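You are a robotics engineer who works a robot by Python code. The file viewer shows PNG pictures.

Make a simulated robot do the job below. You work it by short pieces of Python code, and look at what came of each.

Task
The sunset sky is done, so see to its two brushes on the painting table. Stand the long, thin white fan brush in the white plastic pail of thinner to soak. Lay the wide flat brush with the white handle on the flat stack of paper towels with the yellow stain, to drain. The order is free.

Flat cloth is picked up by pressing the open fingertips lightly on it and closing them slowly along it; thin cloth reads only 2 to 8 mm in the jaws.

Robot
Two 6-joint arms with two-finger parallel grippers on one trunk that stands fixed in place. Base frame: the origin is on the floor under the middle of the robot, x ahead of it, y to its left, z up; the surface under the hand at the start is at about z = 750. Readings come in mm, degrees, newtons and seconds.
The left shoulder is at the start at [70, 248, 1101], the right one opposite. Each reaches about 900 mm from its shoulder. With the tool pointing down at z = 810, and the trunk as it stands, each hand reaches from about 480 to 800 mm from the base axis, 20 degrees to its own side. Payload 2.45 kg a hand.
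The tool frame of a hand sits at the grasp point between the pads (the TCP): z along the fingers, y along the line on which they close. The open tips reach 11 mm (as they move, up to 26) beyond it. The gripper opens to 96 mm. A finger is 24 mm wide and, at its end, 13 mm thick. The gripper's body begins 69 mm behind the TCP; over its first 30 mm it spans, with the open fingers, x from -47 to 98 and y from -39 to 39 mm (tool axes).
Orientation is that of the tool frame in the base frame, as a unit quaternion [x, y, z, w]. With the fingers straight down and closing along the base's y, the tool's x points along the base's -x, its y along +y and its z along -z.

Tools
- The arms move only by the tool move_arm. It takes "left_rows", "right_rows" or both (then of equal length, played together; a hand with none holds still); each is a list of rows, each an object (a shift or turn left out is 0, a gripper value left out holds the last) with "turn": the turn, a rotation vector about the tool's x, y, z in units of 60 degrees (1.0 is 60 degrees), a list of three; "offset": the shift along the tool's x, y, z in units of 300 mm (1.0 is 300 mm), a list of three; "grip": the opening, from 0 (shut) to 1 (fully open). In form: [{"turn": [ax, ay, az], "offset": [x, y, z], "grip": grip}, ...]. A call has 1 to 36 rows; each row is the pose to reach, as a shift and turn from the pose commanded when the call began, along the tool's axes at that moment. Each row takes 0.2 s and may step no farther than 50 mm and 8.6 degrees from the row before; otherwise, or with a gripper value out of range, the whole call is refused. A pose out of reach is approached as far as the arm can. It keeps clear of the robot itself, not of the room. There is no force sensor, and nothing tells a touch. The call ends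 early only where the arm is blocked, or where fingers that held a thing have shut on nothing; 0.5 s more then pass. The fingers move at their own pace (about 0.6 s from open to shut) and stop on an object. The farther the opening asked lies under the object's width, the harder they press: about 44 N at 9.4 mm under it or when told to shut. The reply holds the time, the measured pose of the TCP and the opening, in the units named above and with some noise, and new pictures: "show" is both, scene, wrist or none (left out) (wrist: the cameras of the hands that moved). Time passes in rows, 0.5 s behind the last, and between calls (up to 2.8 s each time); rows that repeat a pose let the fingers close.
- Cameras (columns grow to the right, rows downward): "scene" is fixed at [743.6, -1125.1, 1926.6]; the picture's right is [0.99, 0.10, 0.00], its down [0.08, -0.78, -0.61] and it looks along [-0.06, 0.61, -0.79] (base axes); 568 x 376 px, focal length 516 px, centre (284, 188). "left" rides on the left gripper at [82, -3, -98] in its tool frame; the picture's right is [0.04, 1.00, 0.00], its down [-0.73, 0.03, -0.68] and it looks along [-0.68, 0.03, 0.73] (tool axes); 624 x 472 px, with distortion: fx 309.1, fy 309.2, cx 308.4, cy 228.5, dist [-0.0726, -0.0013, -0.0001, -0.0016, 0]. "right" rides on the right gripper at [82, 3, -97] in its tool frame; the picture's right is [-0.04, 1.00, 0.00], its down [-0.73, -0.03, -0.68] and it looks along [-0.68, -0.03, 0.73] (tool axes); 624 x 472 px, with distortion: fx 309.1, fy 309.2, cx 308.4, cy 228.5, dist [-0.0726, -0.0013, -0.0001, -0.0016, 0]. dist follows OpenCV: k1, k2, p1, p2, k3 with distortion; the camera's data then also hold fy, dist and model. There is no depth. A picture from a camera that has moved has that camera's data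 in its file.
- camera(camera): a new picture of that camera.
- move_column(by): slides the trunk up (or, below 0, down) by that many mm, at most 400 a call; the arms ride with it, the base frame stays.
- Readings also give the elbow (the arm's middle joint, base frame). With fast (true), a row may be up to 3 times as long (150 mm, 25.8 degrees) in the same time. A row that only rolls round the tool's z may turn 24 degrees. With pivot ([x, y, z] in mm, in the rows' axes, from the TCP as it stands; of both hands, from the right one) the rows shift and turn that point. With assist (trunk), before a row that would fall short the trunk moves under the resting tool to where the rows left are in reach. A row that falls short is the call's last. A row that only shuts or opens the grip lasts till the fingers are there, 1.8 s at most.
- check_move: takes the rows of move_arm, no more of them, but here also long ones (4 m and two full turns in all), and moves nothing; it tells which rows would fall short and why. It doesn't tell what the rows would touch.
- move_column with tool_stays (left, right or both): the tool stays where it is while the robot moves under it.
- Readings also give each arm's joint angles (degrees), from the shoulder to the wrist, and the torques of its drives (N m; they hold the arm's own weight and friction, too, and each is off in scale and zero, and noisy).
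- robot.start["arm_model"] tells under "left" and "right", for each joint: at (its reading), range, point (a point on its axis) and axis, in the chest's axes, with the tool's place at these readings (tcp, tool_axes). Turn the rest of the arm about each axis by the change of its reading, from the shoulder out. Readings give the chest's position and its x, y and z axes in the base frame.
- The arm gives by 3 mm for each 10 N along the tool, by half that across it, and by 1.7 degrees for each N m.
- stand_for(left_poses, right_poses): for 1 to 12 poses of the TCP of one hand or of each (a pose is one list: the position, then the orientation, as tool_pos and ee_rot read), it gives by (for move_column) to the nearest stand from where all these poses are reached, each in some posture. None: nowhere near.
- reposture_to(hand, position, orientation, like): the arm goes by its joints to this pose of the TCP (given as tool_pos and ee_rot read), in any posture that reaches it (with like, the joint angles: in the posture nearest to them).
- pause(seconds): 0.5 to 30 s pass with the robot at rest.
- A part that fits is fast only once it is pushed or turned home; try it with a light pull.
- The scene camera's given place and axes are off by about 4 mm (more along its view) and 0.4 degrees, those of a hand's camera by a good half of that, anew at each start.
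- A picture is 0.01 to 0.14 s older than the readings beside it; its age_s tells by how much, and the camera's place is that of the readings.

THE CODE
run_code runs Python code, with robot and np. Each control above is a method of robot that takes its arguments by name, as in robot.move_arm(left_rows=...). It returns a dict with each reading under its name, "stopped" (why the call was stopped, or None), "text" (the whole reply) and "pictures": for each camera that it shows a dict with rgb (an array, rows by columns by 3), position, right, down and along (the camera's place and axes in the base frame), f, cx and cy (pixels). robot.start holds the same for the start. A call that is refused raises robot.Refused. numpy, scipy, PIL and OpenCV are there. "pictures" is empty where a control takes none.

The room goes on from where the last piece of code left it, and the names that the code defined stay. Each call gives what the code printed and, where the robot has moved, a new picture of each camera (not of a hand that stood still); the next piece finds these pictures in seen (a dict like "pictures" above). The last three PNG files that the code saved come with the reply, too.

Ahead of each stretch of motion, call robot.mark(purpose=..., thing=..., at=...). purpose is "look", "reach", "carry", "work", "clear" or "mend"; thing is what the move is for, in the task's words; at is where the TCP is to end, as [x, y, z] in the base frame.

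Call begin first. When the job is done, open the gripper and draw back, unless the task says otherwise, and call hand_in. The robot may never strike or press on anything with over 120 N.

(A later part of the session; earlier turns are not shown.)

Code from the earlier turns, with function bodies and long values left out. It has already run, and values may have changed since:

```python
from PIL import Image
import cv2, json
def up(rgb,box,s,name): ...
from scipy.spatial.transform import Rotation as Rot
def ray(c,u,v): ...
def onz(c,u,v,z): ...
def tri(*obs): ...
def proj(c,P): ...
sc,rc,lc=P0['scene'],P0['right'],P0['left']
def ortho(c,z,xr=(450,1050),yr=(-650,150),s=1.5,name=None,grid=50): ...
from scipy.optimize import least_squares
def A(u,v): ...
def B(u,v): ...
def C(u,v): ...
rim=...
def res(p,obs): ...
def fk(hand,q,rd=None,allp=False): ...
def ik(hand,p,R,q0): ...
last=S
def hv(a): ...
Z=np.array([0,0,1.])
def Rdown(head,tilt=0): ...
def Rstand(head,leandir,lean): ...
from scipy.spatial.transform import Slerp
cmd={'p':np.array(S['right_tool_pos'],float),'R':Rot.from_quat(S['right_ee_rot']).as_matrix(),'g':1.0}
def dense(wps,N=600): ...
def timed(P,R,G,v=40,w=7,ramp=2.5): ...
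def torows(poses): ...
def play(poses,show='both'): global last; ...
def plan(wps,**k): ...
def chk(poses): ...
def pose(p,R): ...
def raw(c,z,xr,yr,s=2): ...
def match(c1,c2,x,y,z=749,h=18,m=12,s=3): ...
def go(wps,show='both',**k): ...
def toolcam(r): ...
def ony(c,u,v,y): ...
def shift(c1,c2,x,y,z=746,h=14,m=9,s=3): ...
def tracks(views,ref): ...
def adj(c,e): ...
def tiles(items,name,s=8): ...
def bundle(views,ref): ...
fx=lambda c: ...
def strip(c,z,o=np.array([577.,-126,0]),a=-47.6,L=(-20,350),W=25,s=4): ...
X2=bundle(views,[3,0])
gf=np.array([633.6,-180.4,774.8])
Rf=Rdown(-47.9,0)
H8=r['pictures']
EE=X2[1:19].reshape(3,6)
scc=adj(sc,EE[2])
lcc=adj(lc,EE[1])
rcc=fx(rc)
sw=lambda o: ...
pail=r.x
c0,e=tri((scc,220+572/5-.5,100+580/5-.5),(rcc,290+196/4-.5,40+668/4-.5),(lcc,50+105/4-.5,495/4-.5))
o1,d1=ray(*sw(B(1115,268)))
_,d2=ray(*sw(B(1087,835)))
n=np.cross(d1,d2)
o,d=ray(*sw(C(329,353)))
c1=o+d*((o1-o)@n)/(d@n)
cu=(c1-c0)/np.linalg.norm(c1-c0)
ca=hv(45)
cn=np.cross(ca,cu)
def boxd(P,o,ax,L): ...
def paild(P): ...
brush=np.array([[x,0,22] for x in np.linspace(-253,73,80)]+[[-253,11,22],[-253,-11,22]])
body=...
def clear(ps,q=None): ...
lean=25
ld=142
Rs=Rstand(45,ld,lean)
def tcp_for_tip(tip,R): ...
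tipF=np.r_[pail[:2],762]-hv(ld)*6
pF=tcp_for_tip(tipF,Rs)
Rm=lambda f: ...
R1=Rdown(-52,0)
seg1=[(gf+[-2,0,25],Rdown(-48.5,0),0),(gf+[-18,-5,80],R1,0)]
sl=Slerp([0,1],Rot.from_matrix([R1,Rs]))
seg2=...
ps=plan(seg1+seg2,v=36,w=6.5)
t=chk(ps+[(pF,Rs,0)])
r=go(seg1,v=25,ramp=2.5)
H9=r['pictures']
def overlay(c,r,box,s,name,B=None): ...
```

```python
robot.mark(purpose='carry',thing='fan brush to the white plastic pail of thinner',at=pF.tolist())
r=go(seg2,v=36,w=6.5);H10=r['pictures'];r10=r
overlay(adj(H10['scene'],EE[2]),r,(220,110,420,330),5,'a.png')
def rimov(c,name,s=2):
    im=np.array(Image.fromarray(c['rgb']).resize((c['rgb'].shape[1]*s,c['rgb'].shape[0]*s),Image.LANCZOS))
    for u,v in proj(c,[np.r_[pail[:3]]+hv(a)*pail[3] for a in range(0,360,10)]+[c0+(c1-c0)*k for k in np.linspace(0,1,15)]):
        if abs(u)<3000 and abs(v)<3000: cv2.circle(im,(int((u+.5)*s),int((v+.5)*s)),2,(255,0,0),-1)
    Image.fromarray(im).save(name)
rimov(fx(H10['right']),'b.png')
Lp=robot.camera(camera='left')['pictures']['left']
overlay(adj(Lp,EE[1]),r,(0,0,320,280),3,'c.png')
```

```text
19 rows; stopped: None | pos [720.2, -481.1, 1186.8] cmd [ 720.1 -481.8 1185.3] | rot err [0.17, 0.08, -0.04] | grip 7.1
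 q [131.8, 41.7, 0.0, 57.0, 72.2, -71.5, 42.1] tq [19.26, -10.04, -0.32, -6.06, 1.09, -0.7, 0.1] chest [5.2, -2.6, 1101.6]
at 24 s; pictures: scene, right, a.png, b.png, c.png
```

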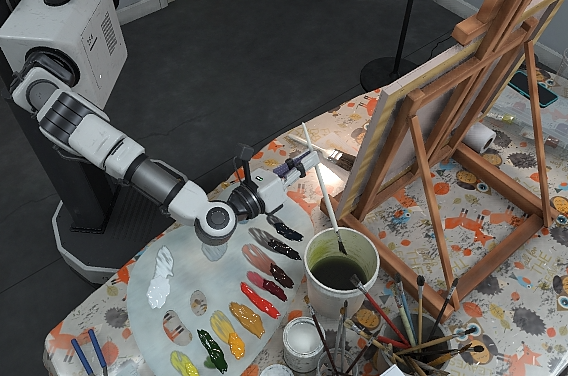

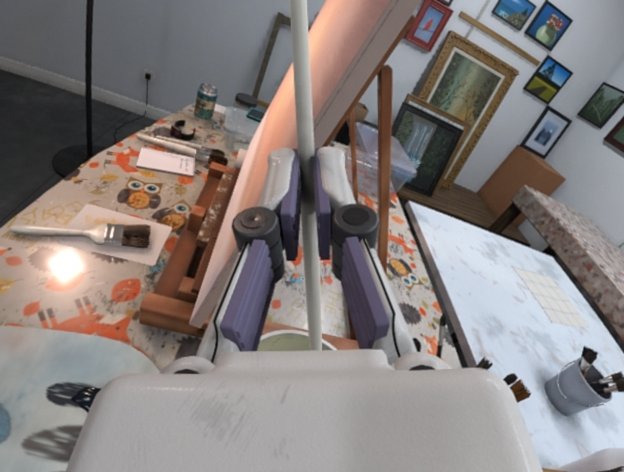

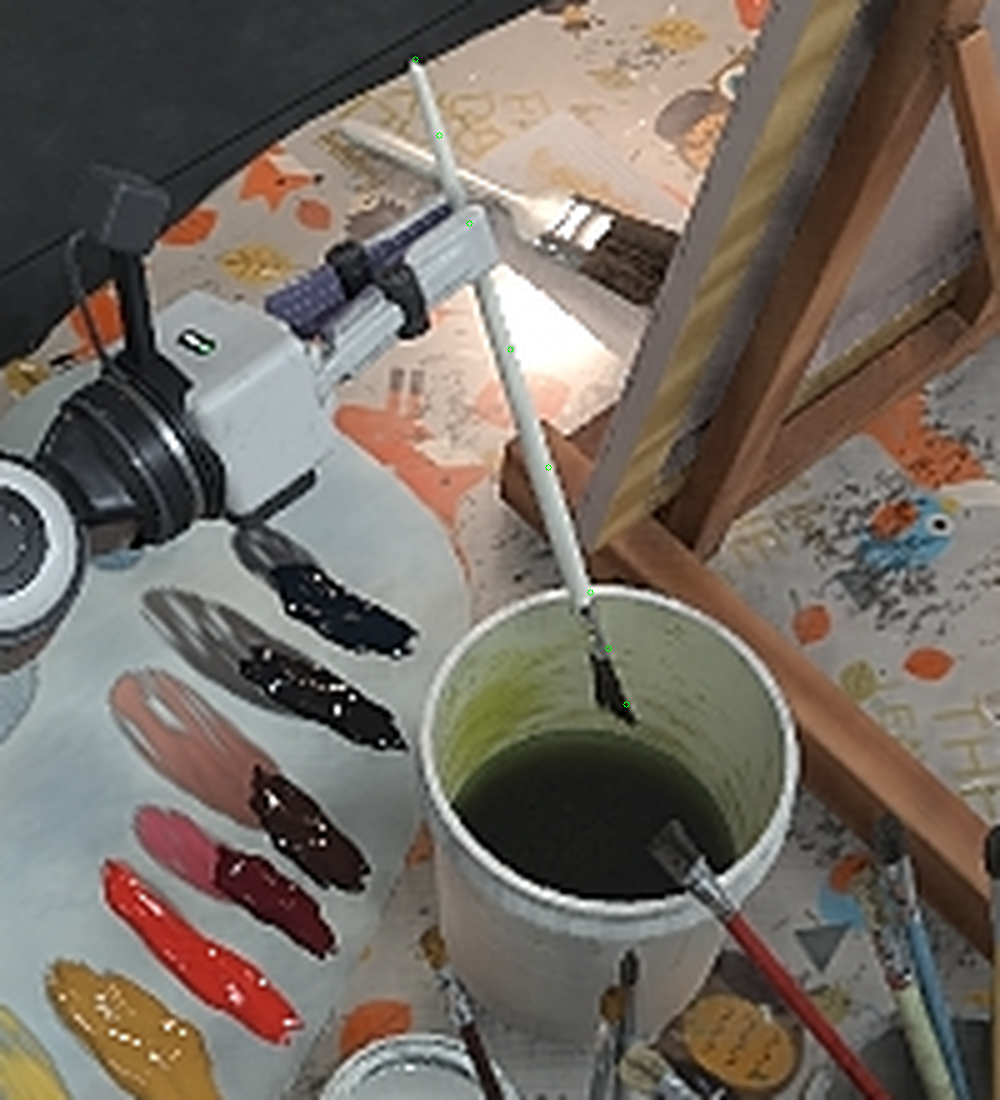

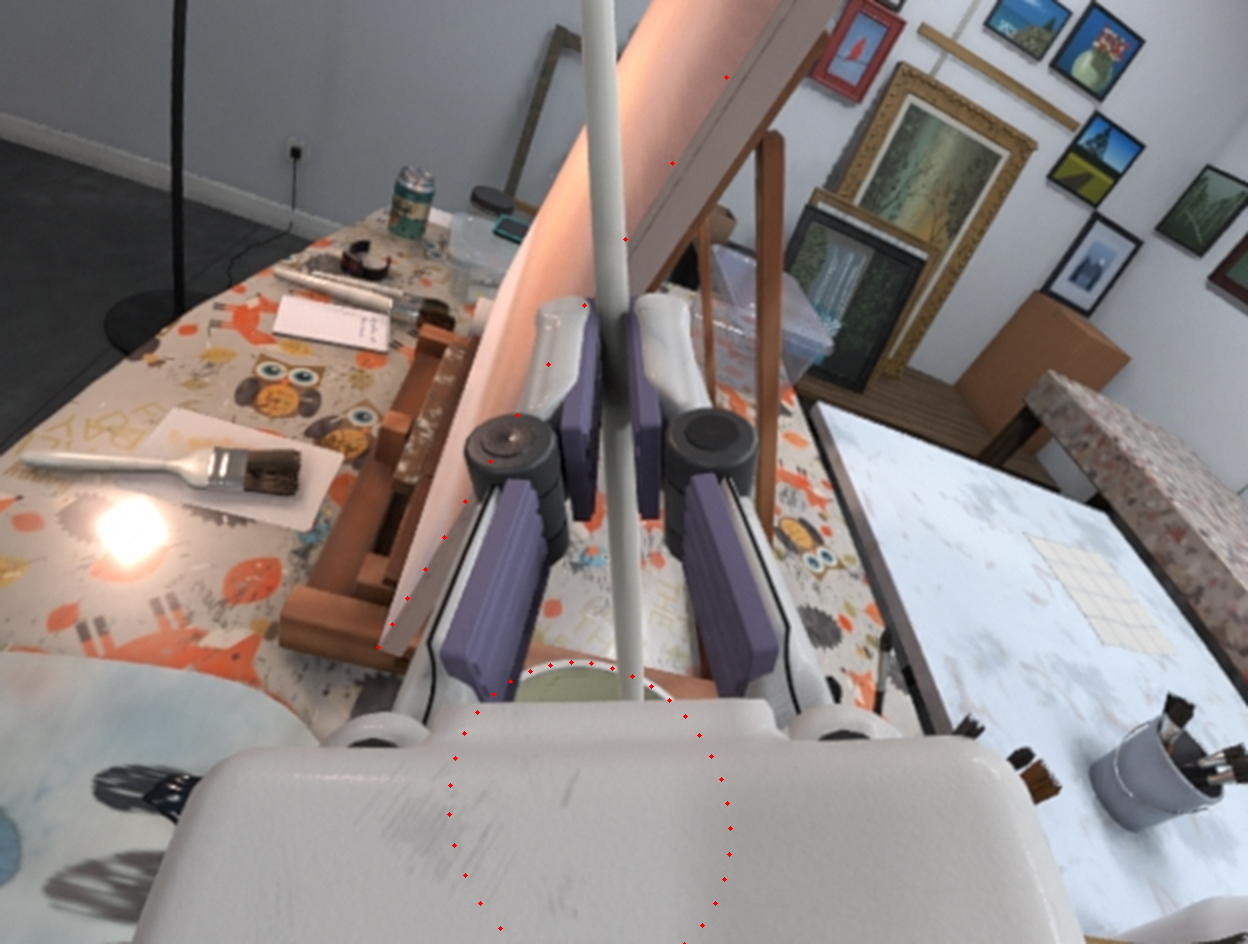

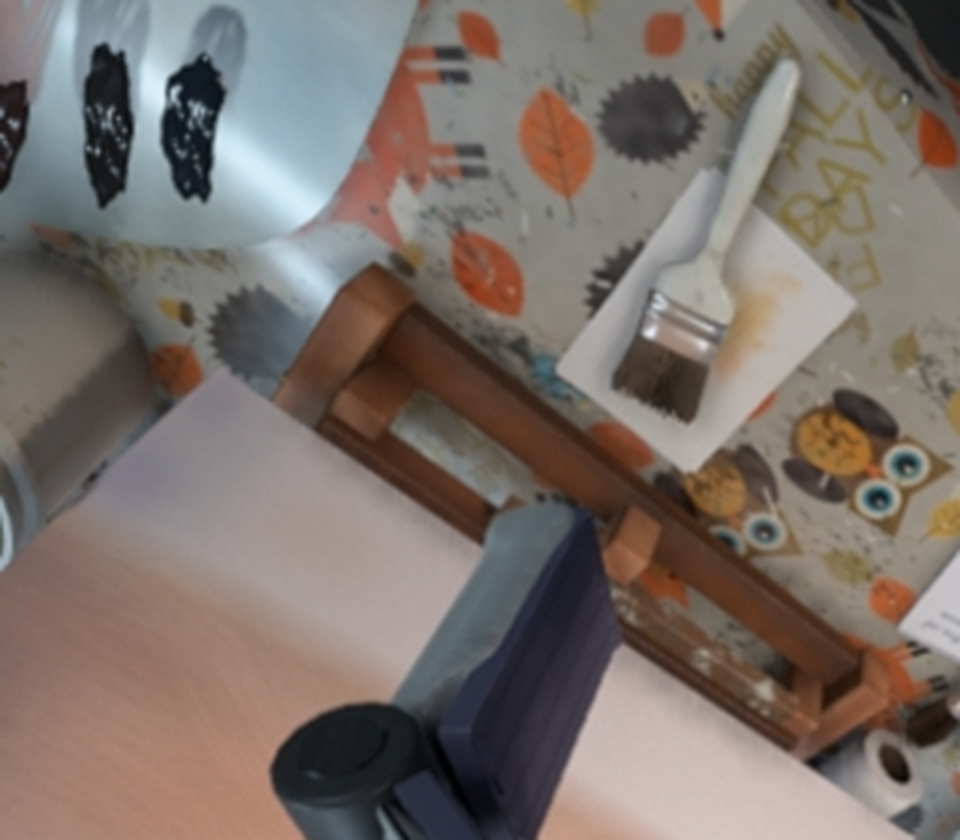

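```python
Rs2=Rstand(45,ld,26)
tipF=np.r_[pail[:2],760]-hv(ld)*6
pF2=tcp_for_tip(tipF,Rs2);print(pF2)
robot.mark(purpose='carry',thing='fan brush into the white plastic pail of thinner',at=pF2.tolist())
r=go([(pF+Z*35,Rs,0),(pF2,Rs2,0)],v=26,w=4,ramp=4);H11=r['pictures'];r11=r
overlay(adj(H11['scene'],EE[2]),r,(240,130,420,330),5,'a.png')
rimov(fx(H11['right']),'b.png')
```

```text
[ 717.  -479.4  986.3]
12 rows; stopped: None | pos [716.1, -478.1, 991.3] cmd [ 717.  -479.4  986.3] | rot err [0.22, -0.29, -0.12] | grip 7.1
 q [108.4, 40.8, 0.0, 55.6, 86.4, -80.9, 22.1] tq [14.77, -4.8, -0.43, -3.32, -0.55, 0.11, 0.24] chest [3.7, -0.5, 1101.8]
at 27 s; pictures: scene, right, a.png, b.png
```

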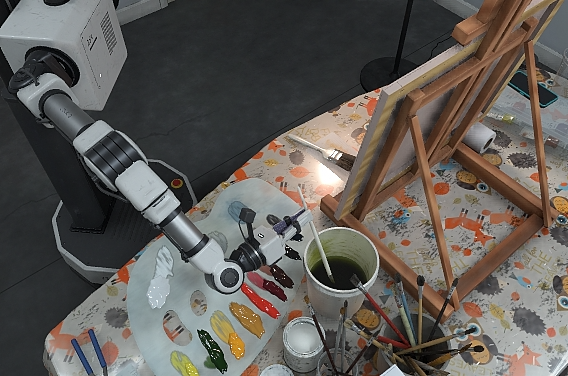

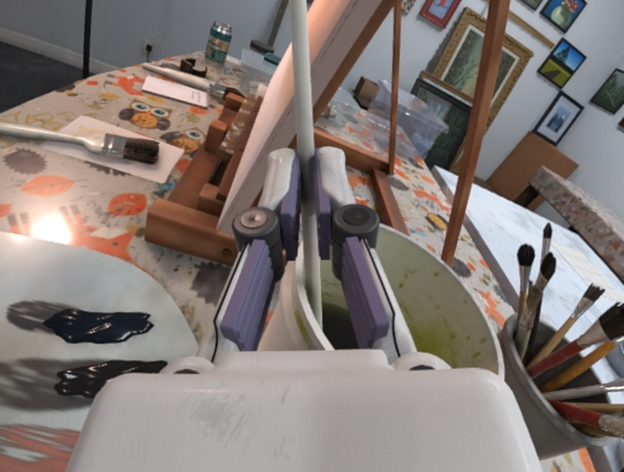

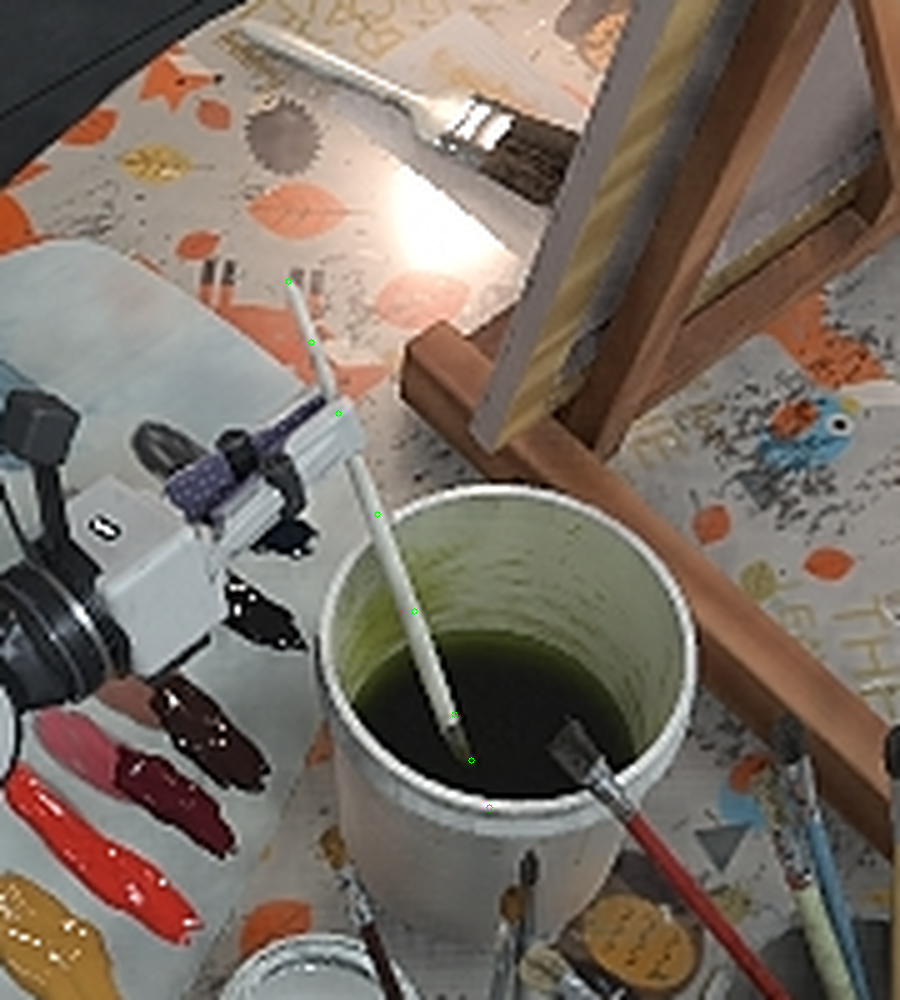

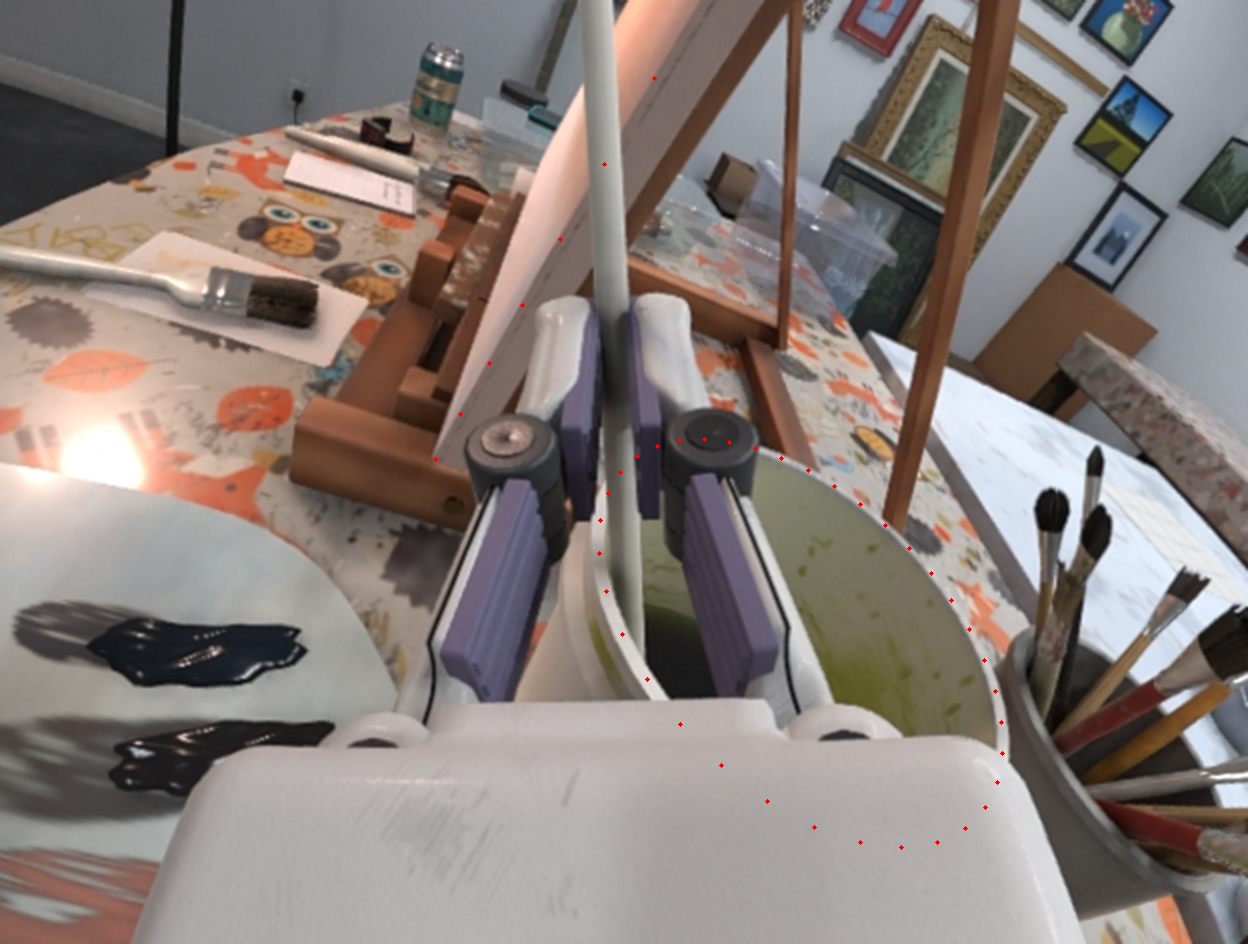

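```python
back=pF2-Rs2[:,2]*120+np.array([-25,15,45])
robot.mark(purpose='clear',thing='fan brush standing in the pail',at=back.tolist())
cmd_g=cmd['g'];cmd['g']=.65
ps=[(pF2+Z*2,Rs2,.16),(pF2+Z*3,Rs2,.4),(pF2+Z*3,Rs2,.65)]+plan([(pF2-Rs2[:,2]*10+Z*4,Rs2,.7),(pF2-Rs2[:,2]*50+Z*10,Rs2,.85),(back,Rs2,1.)],v=28,ramp=3)
cmd['g']=cmd_g
t=chk(ps);assert 'every row' in t,t
r=play(ps);H12=r['pictures']
up(H12['scene']['rgb'],(220,110,420,330),5,'a.png')
rimov(fx(H12['right']),'b.png')
```

```text
11 rows; stopped: None | pos [609.4, -549.7, 1025.4] cmd [ 609.3 -551.1 1025.6] | rot err [0.31, 0.11, -0.08] | grip 95.8
 q [129.6, 60.8, 0.0, 69.9, 61.0, -75.2, 23.5] tq [13.85, -12.84, 0.52, -4.83, 0.98, -0.96, 0.07] chest [4.4, -2.5, 1100.5]
at 30 s; pictures: scene, right, a.png, b.png
```

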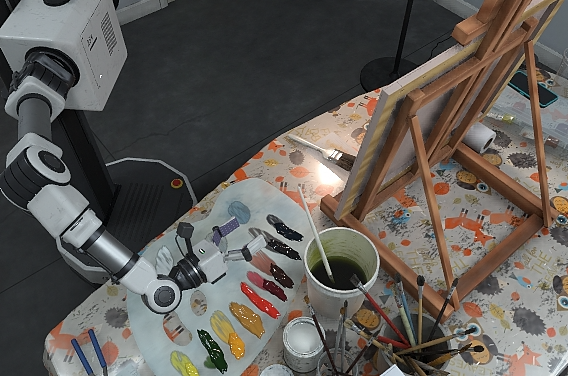

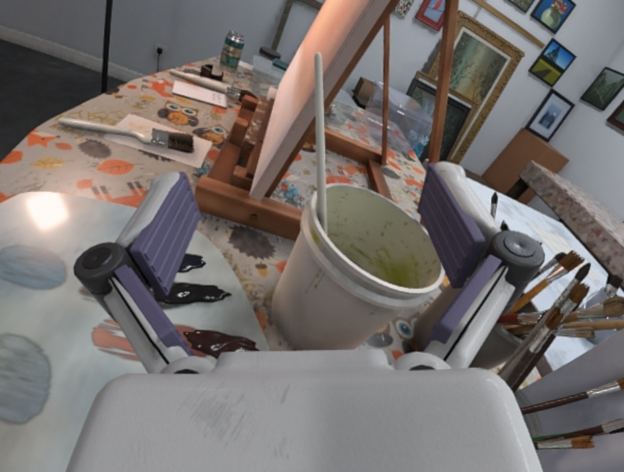

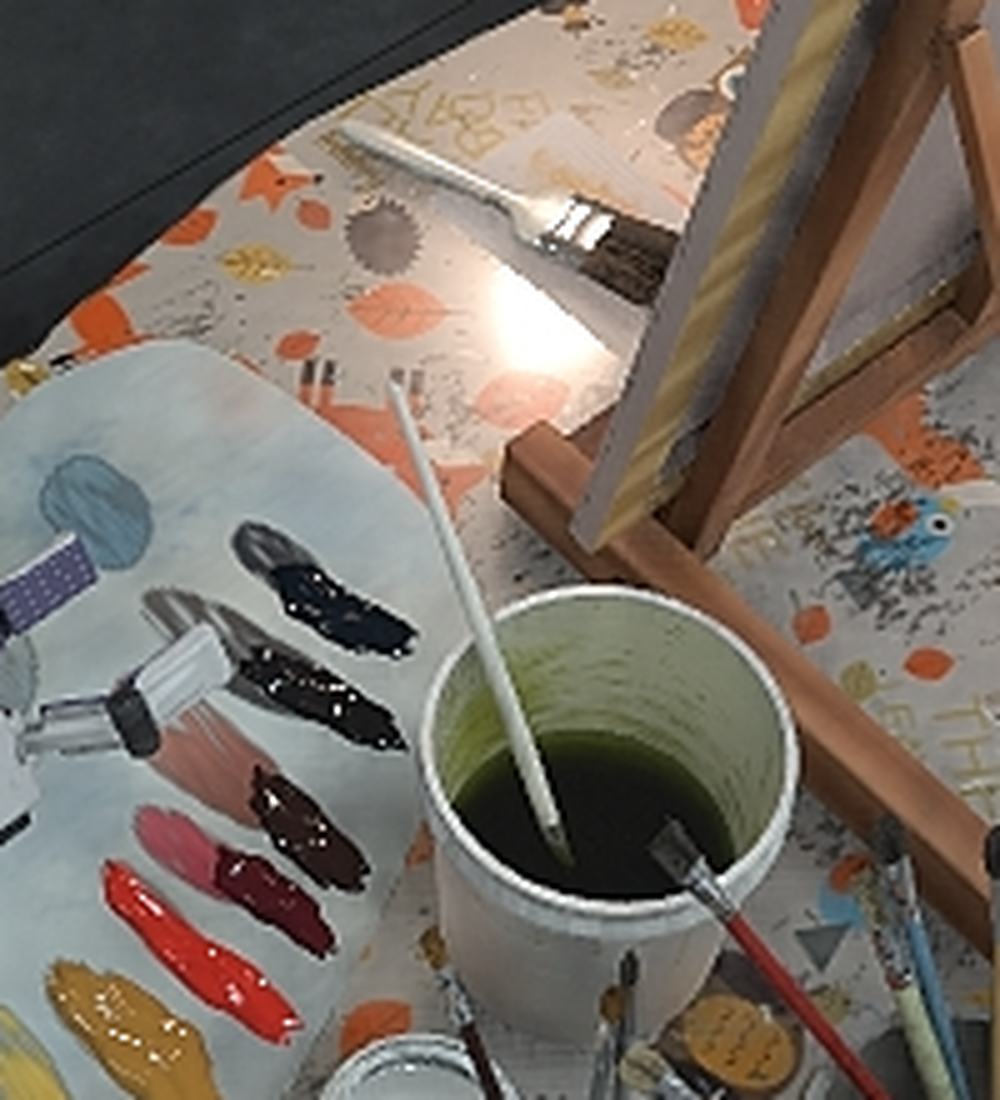

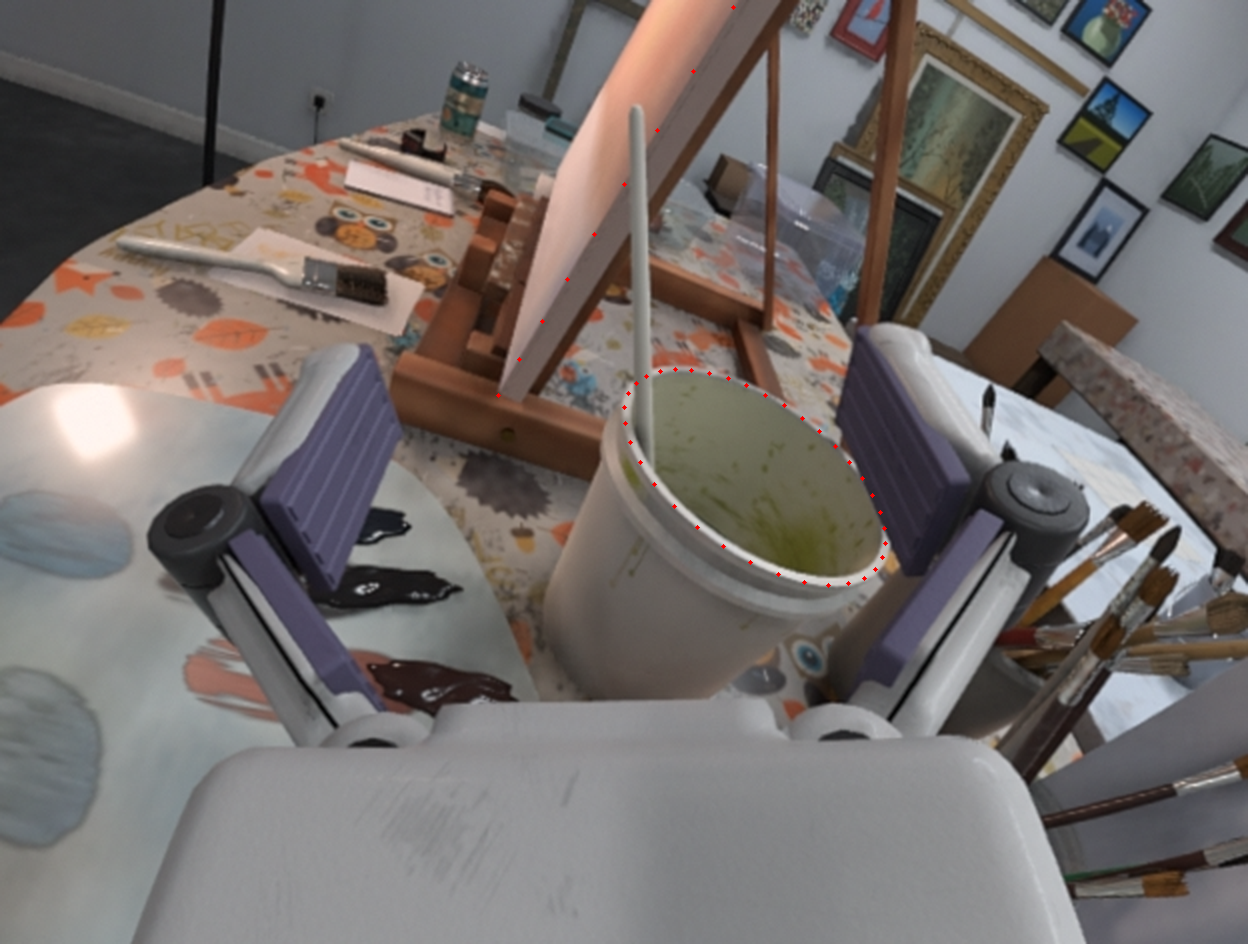

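```python
F={k:robot.camera(camera=k)['pictures'][k] for k in ('scene','left','right')}
d=np.abs(cv2.GaussianBlur(F['scene']['rgb'],(3,3),0).astype(int)-cv2.GaussianBlur(sc['rgb'],(3,3),0).astype(int))
Image.fromarray(np.concatenate([F['scene']['rgb'],np.clip(d*4,0,255).astype(np.uint8)])).resize((852,1128)).save('a.png')
d=np.abs(F['right']['rgb'].astype(int)-H12['right']['rgb'].astype(int))
Image.fromarray(np.concatenate([F['right']['rgb'],np.clip(d*4,0,255).astype(np.uint8)],1)).save('b.png')
ortho(adj(F['left'],EE[1]),752,xr=(600,950),yr=(-230,80),s=2.5,name='c.png');
```

```text
at 30 s; pictures: a.png, b.png, c.png
```

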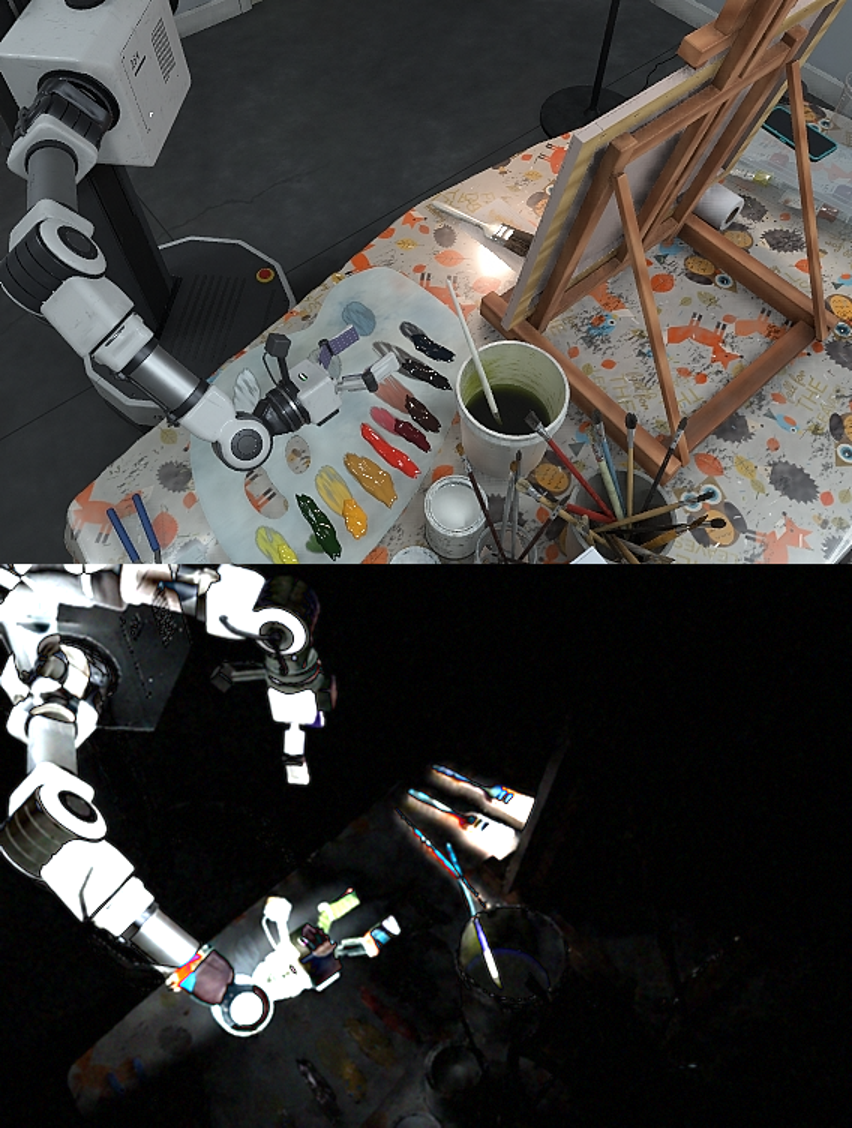

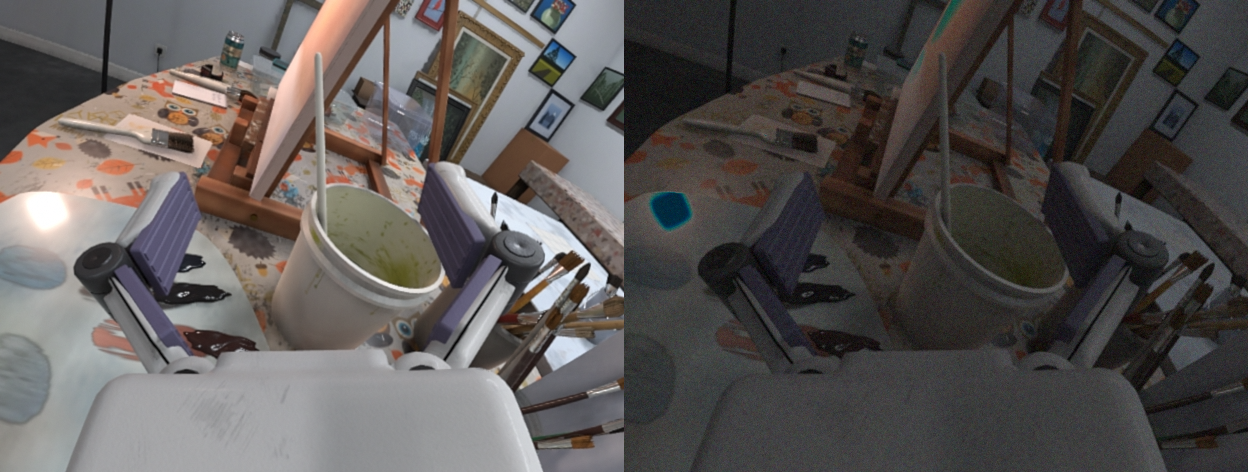

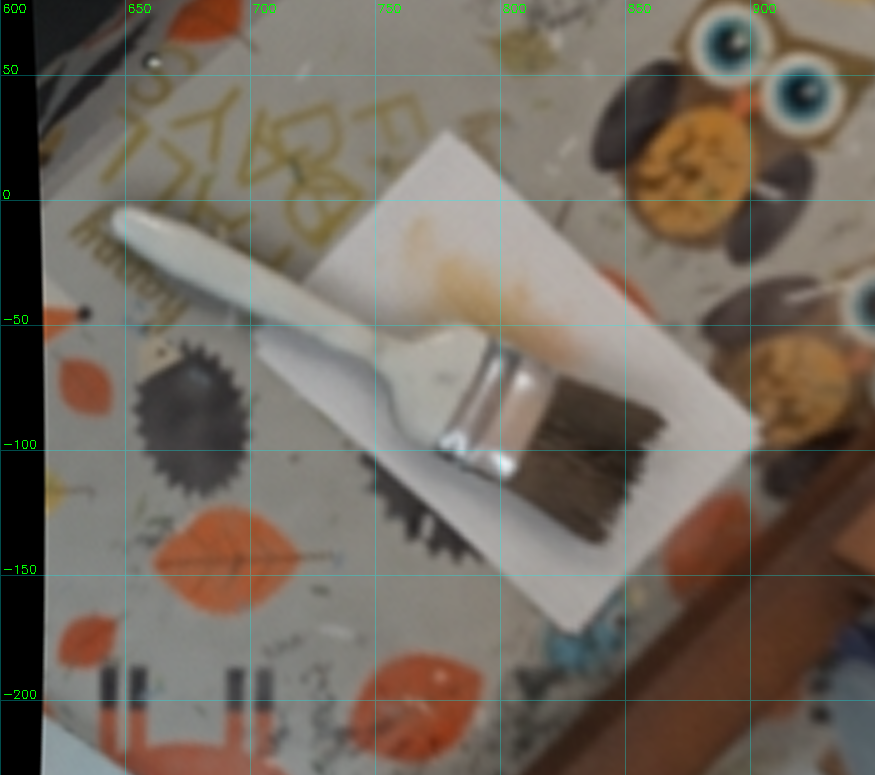

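Request:
hand_in()

```text
Handed in.
```

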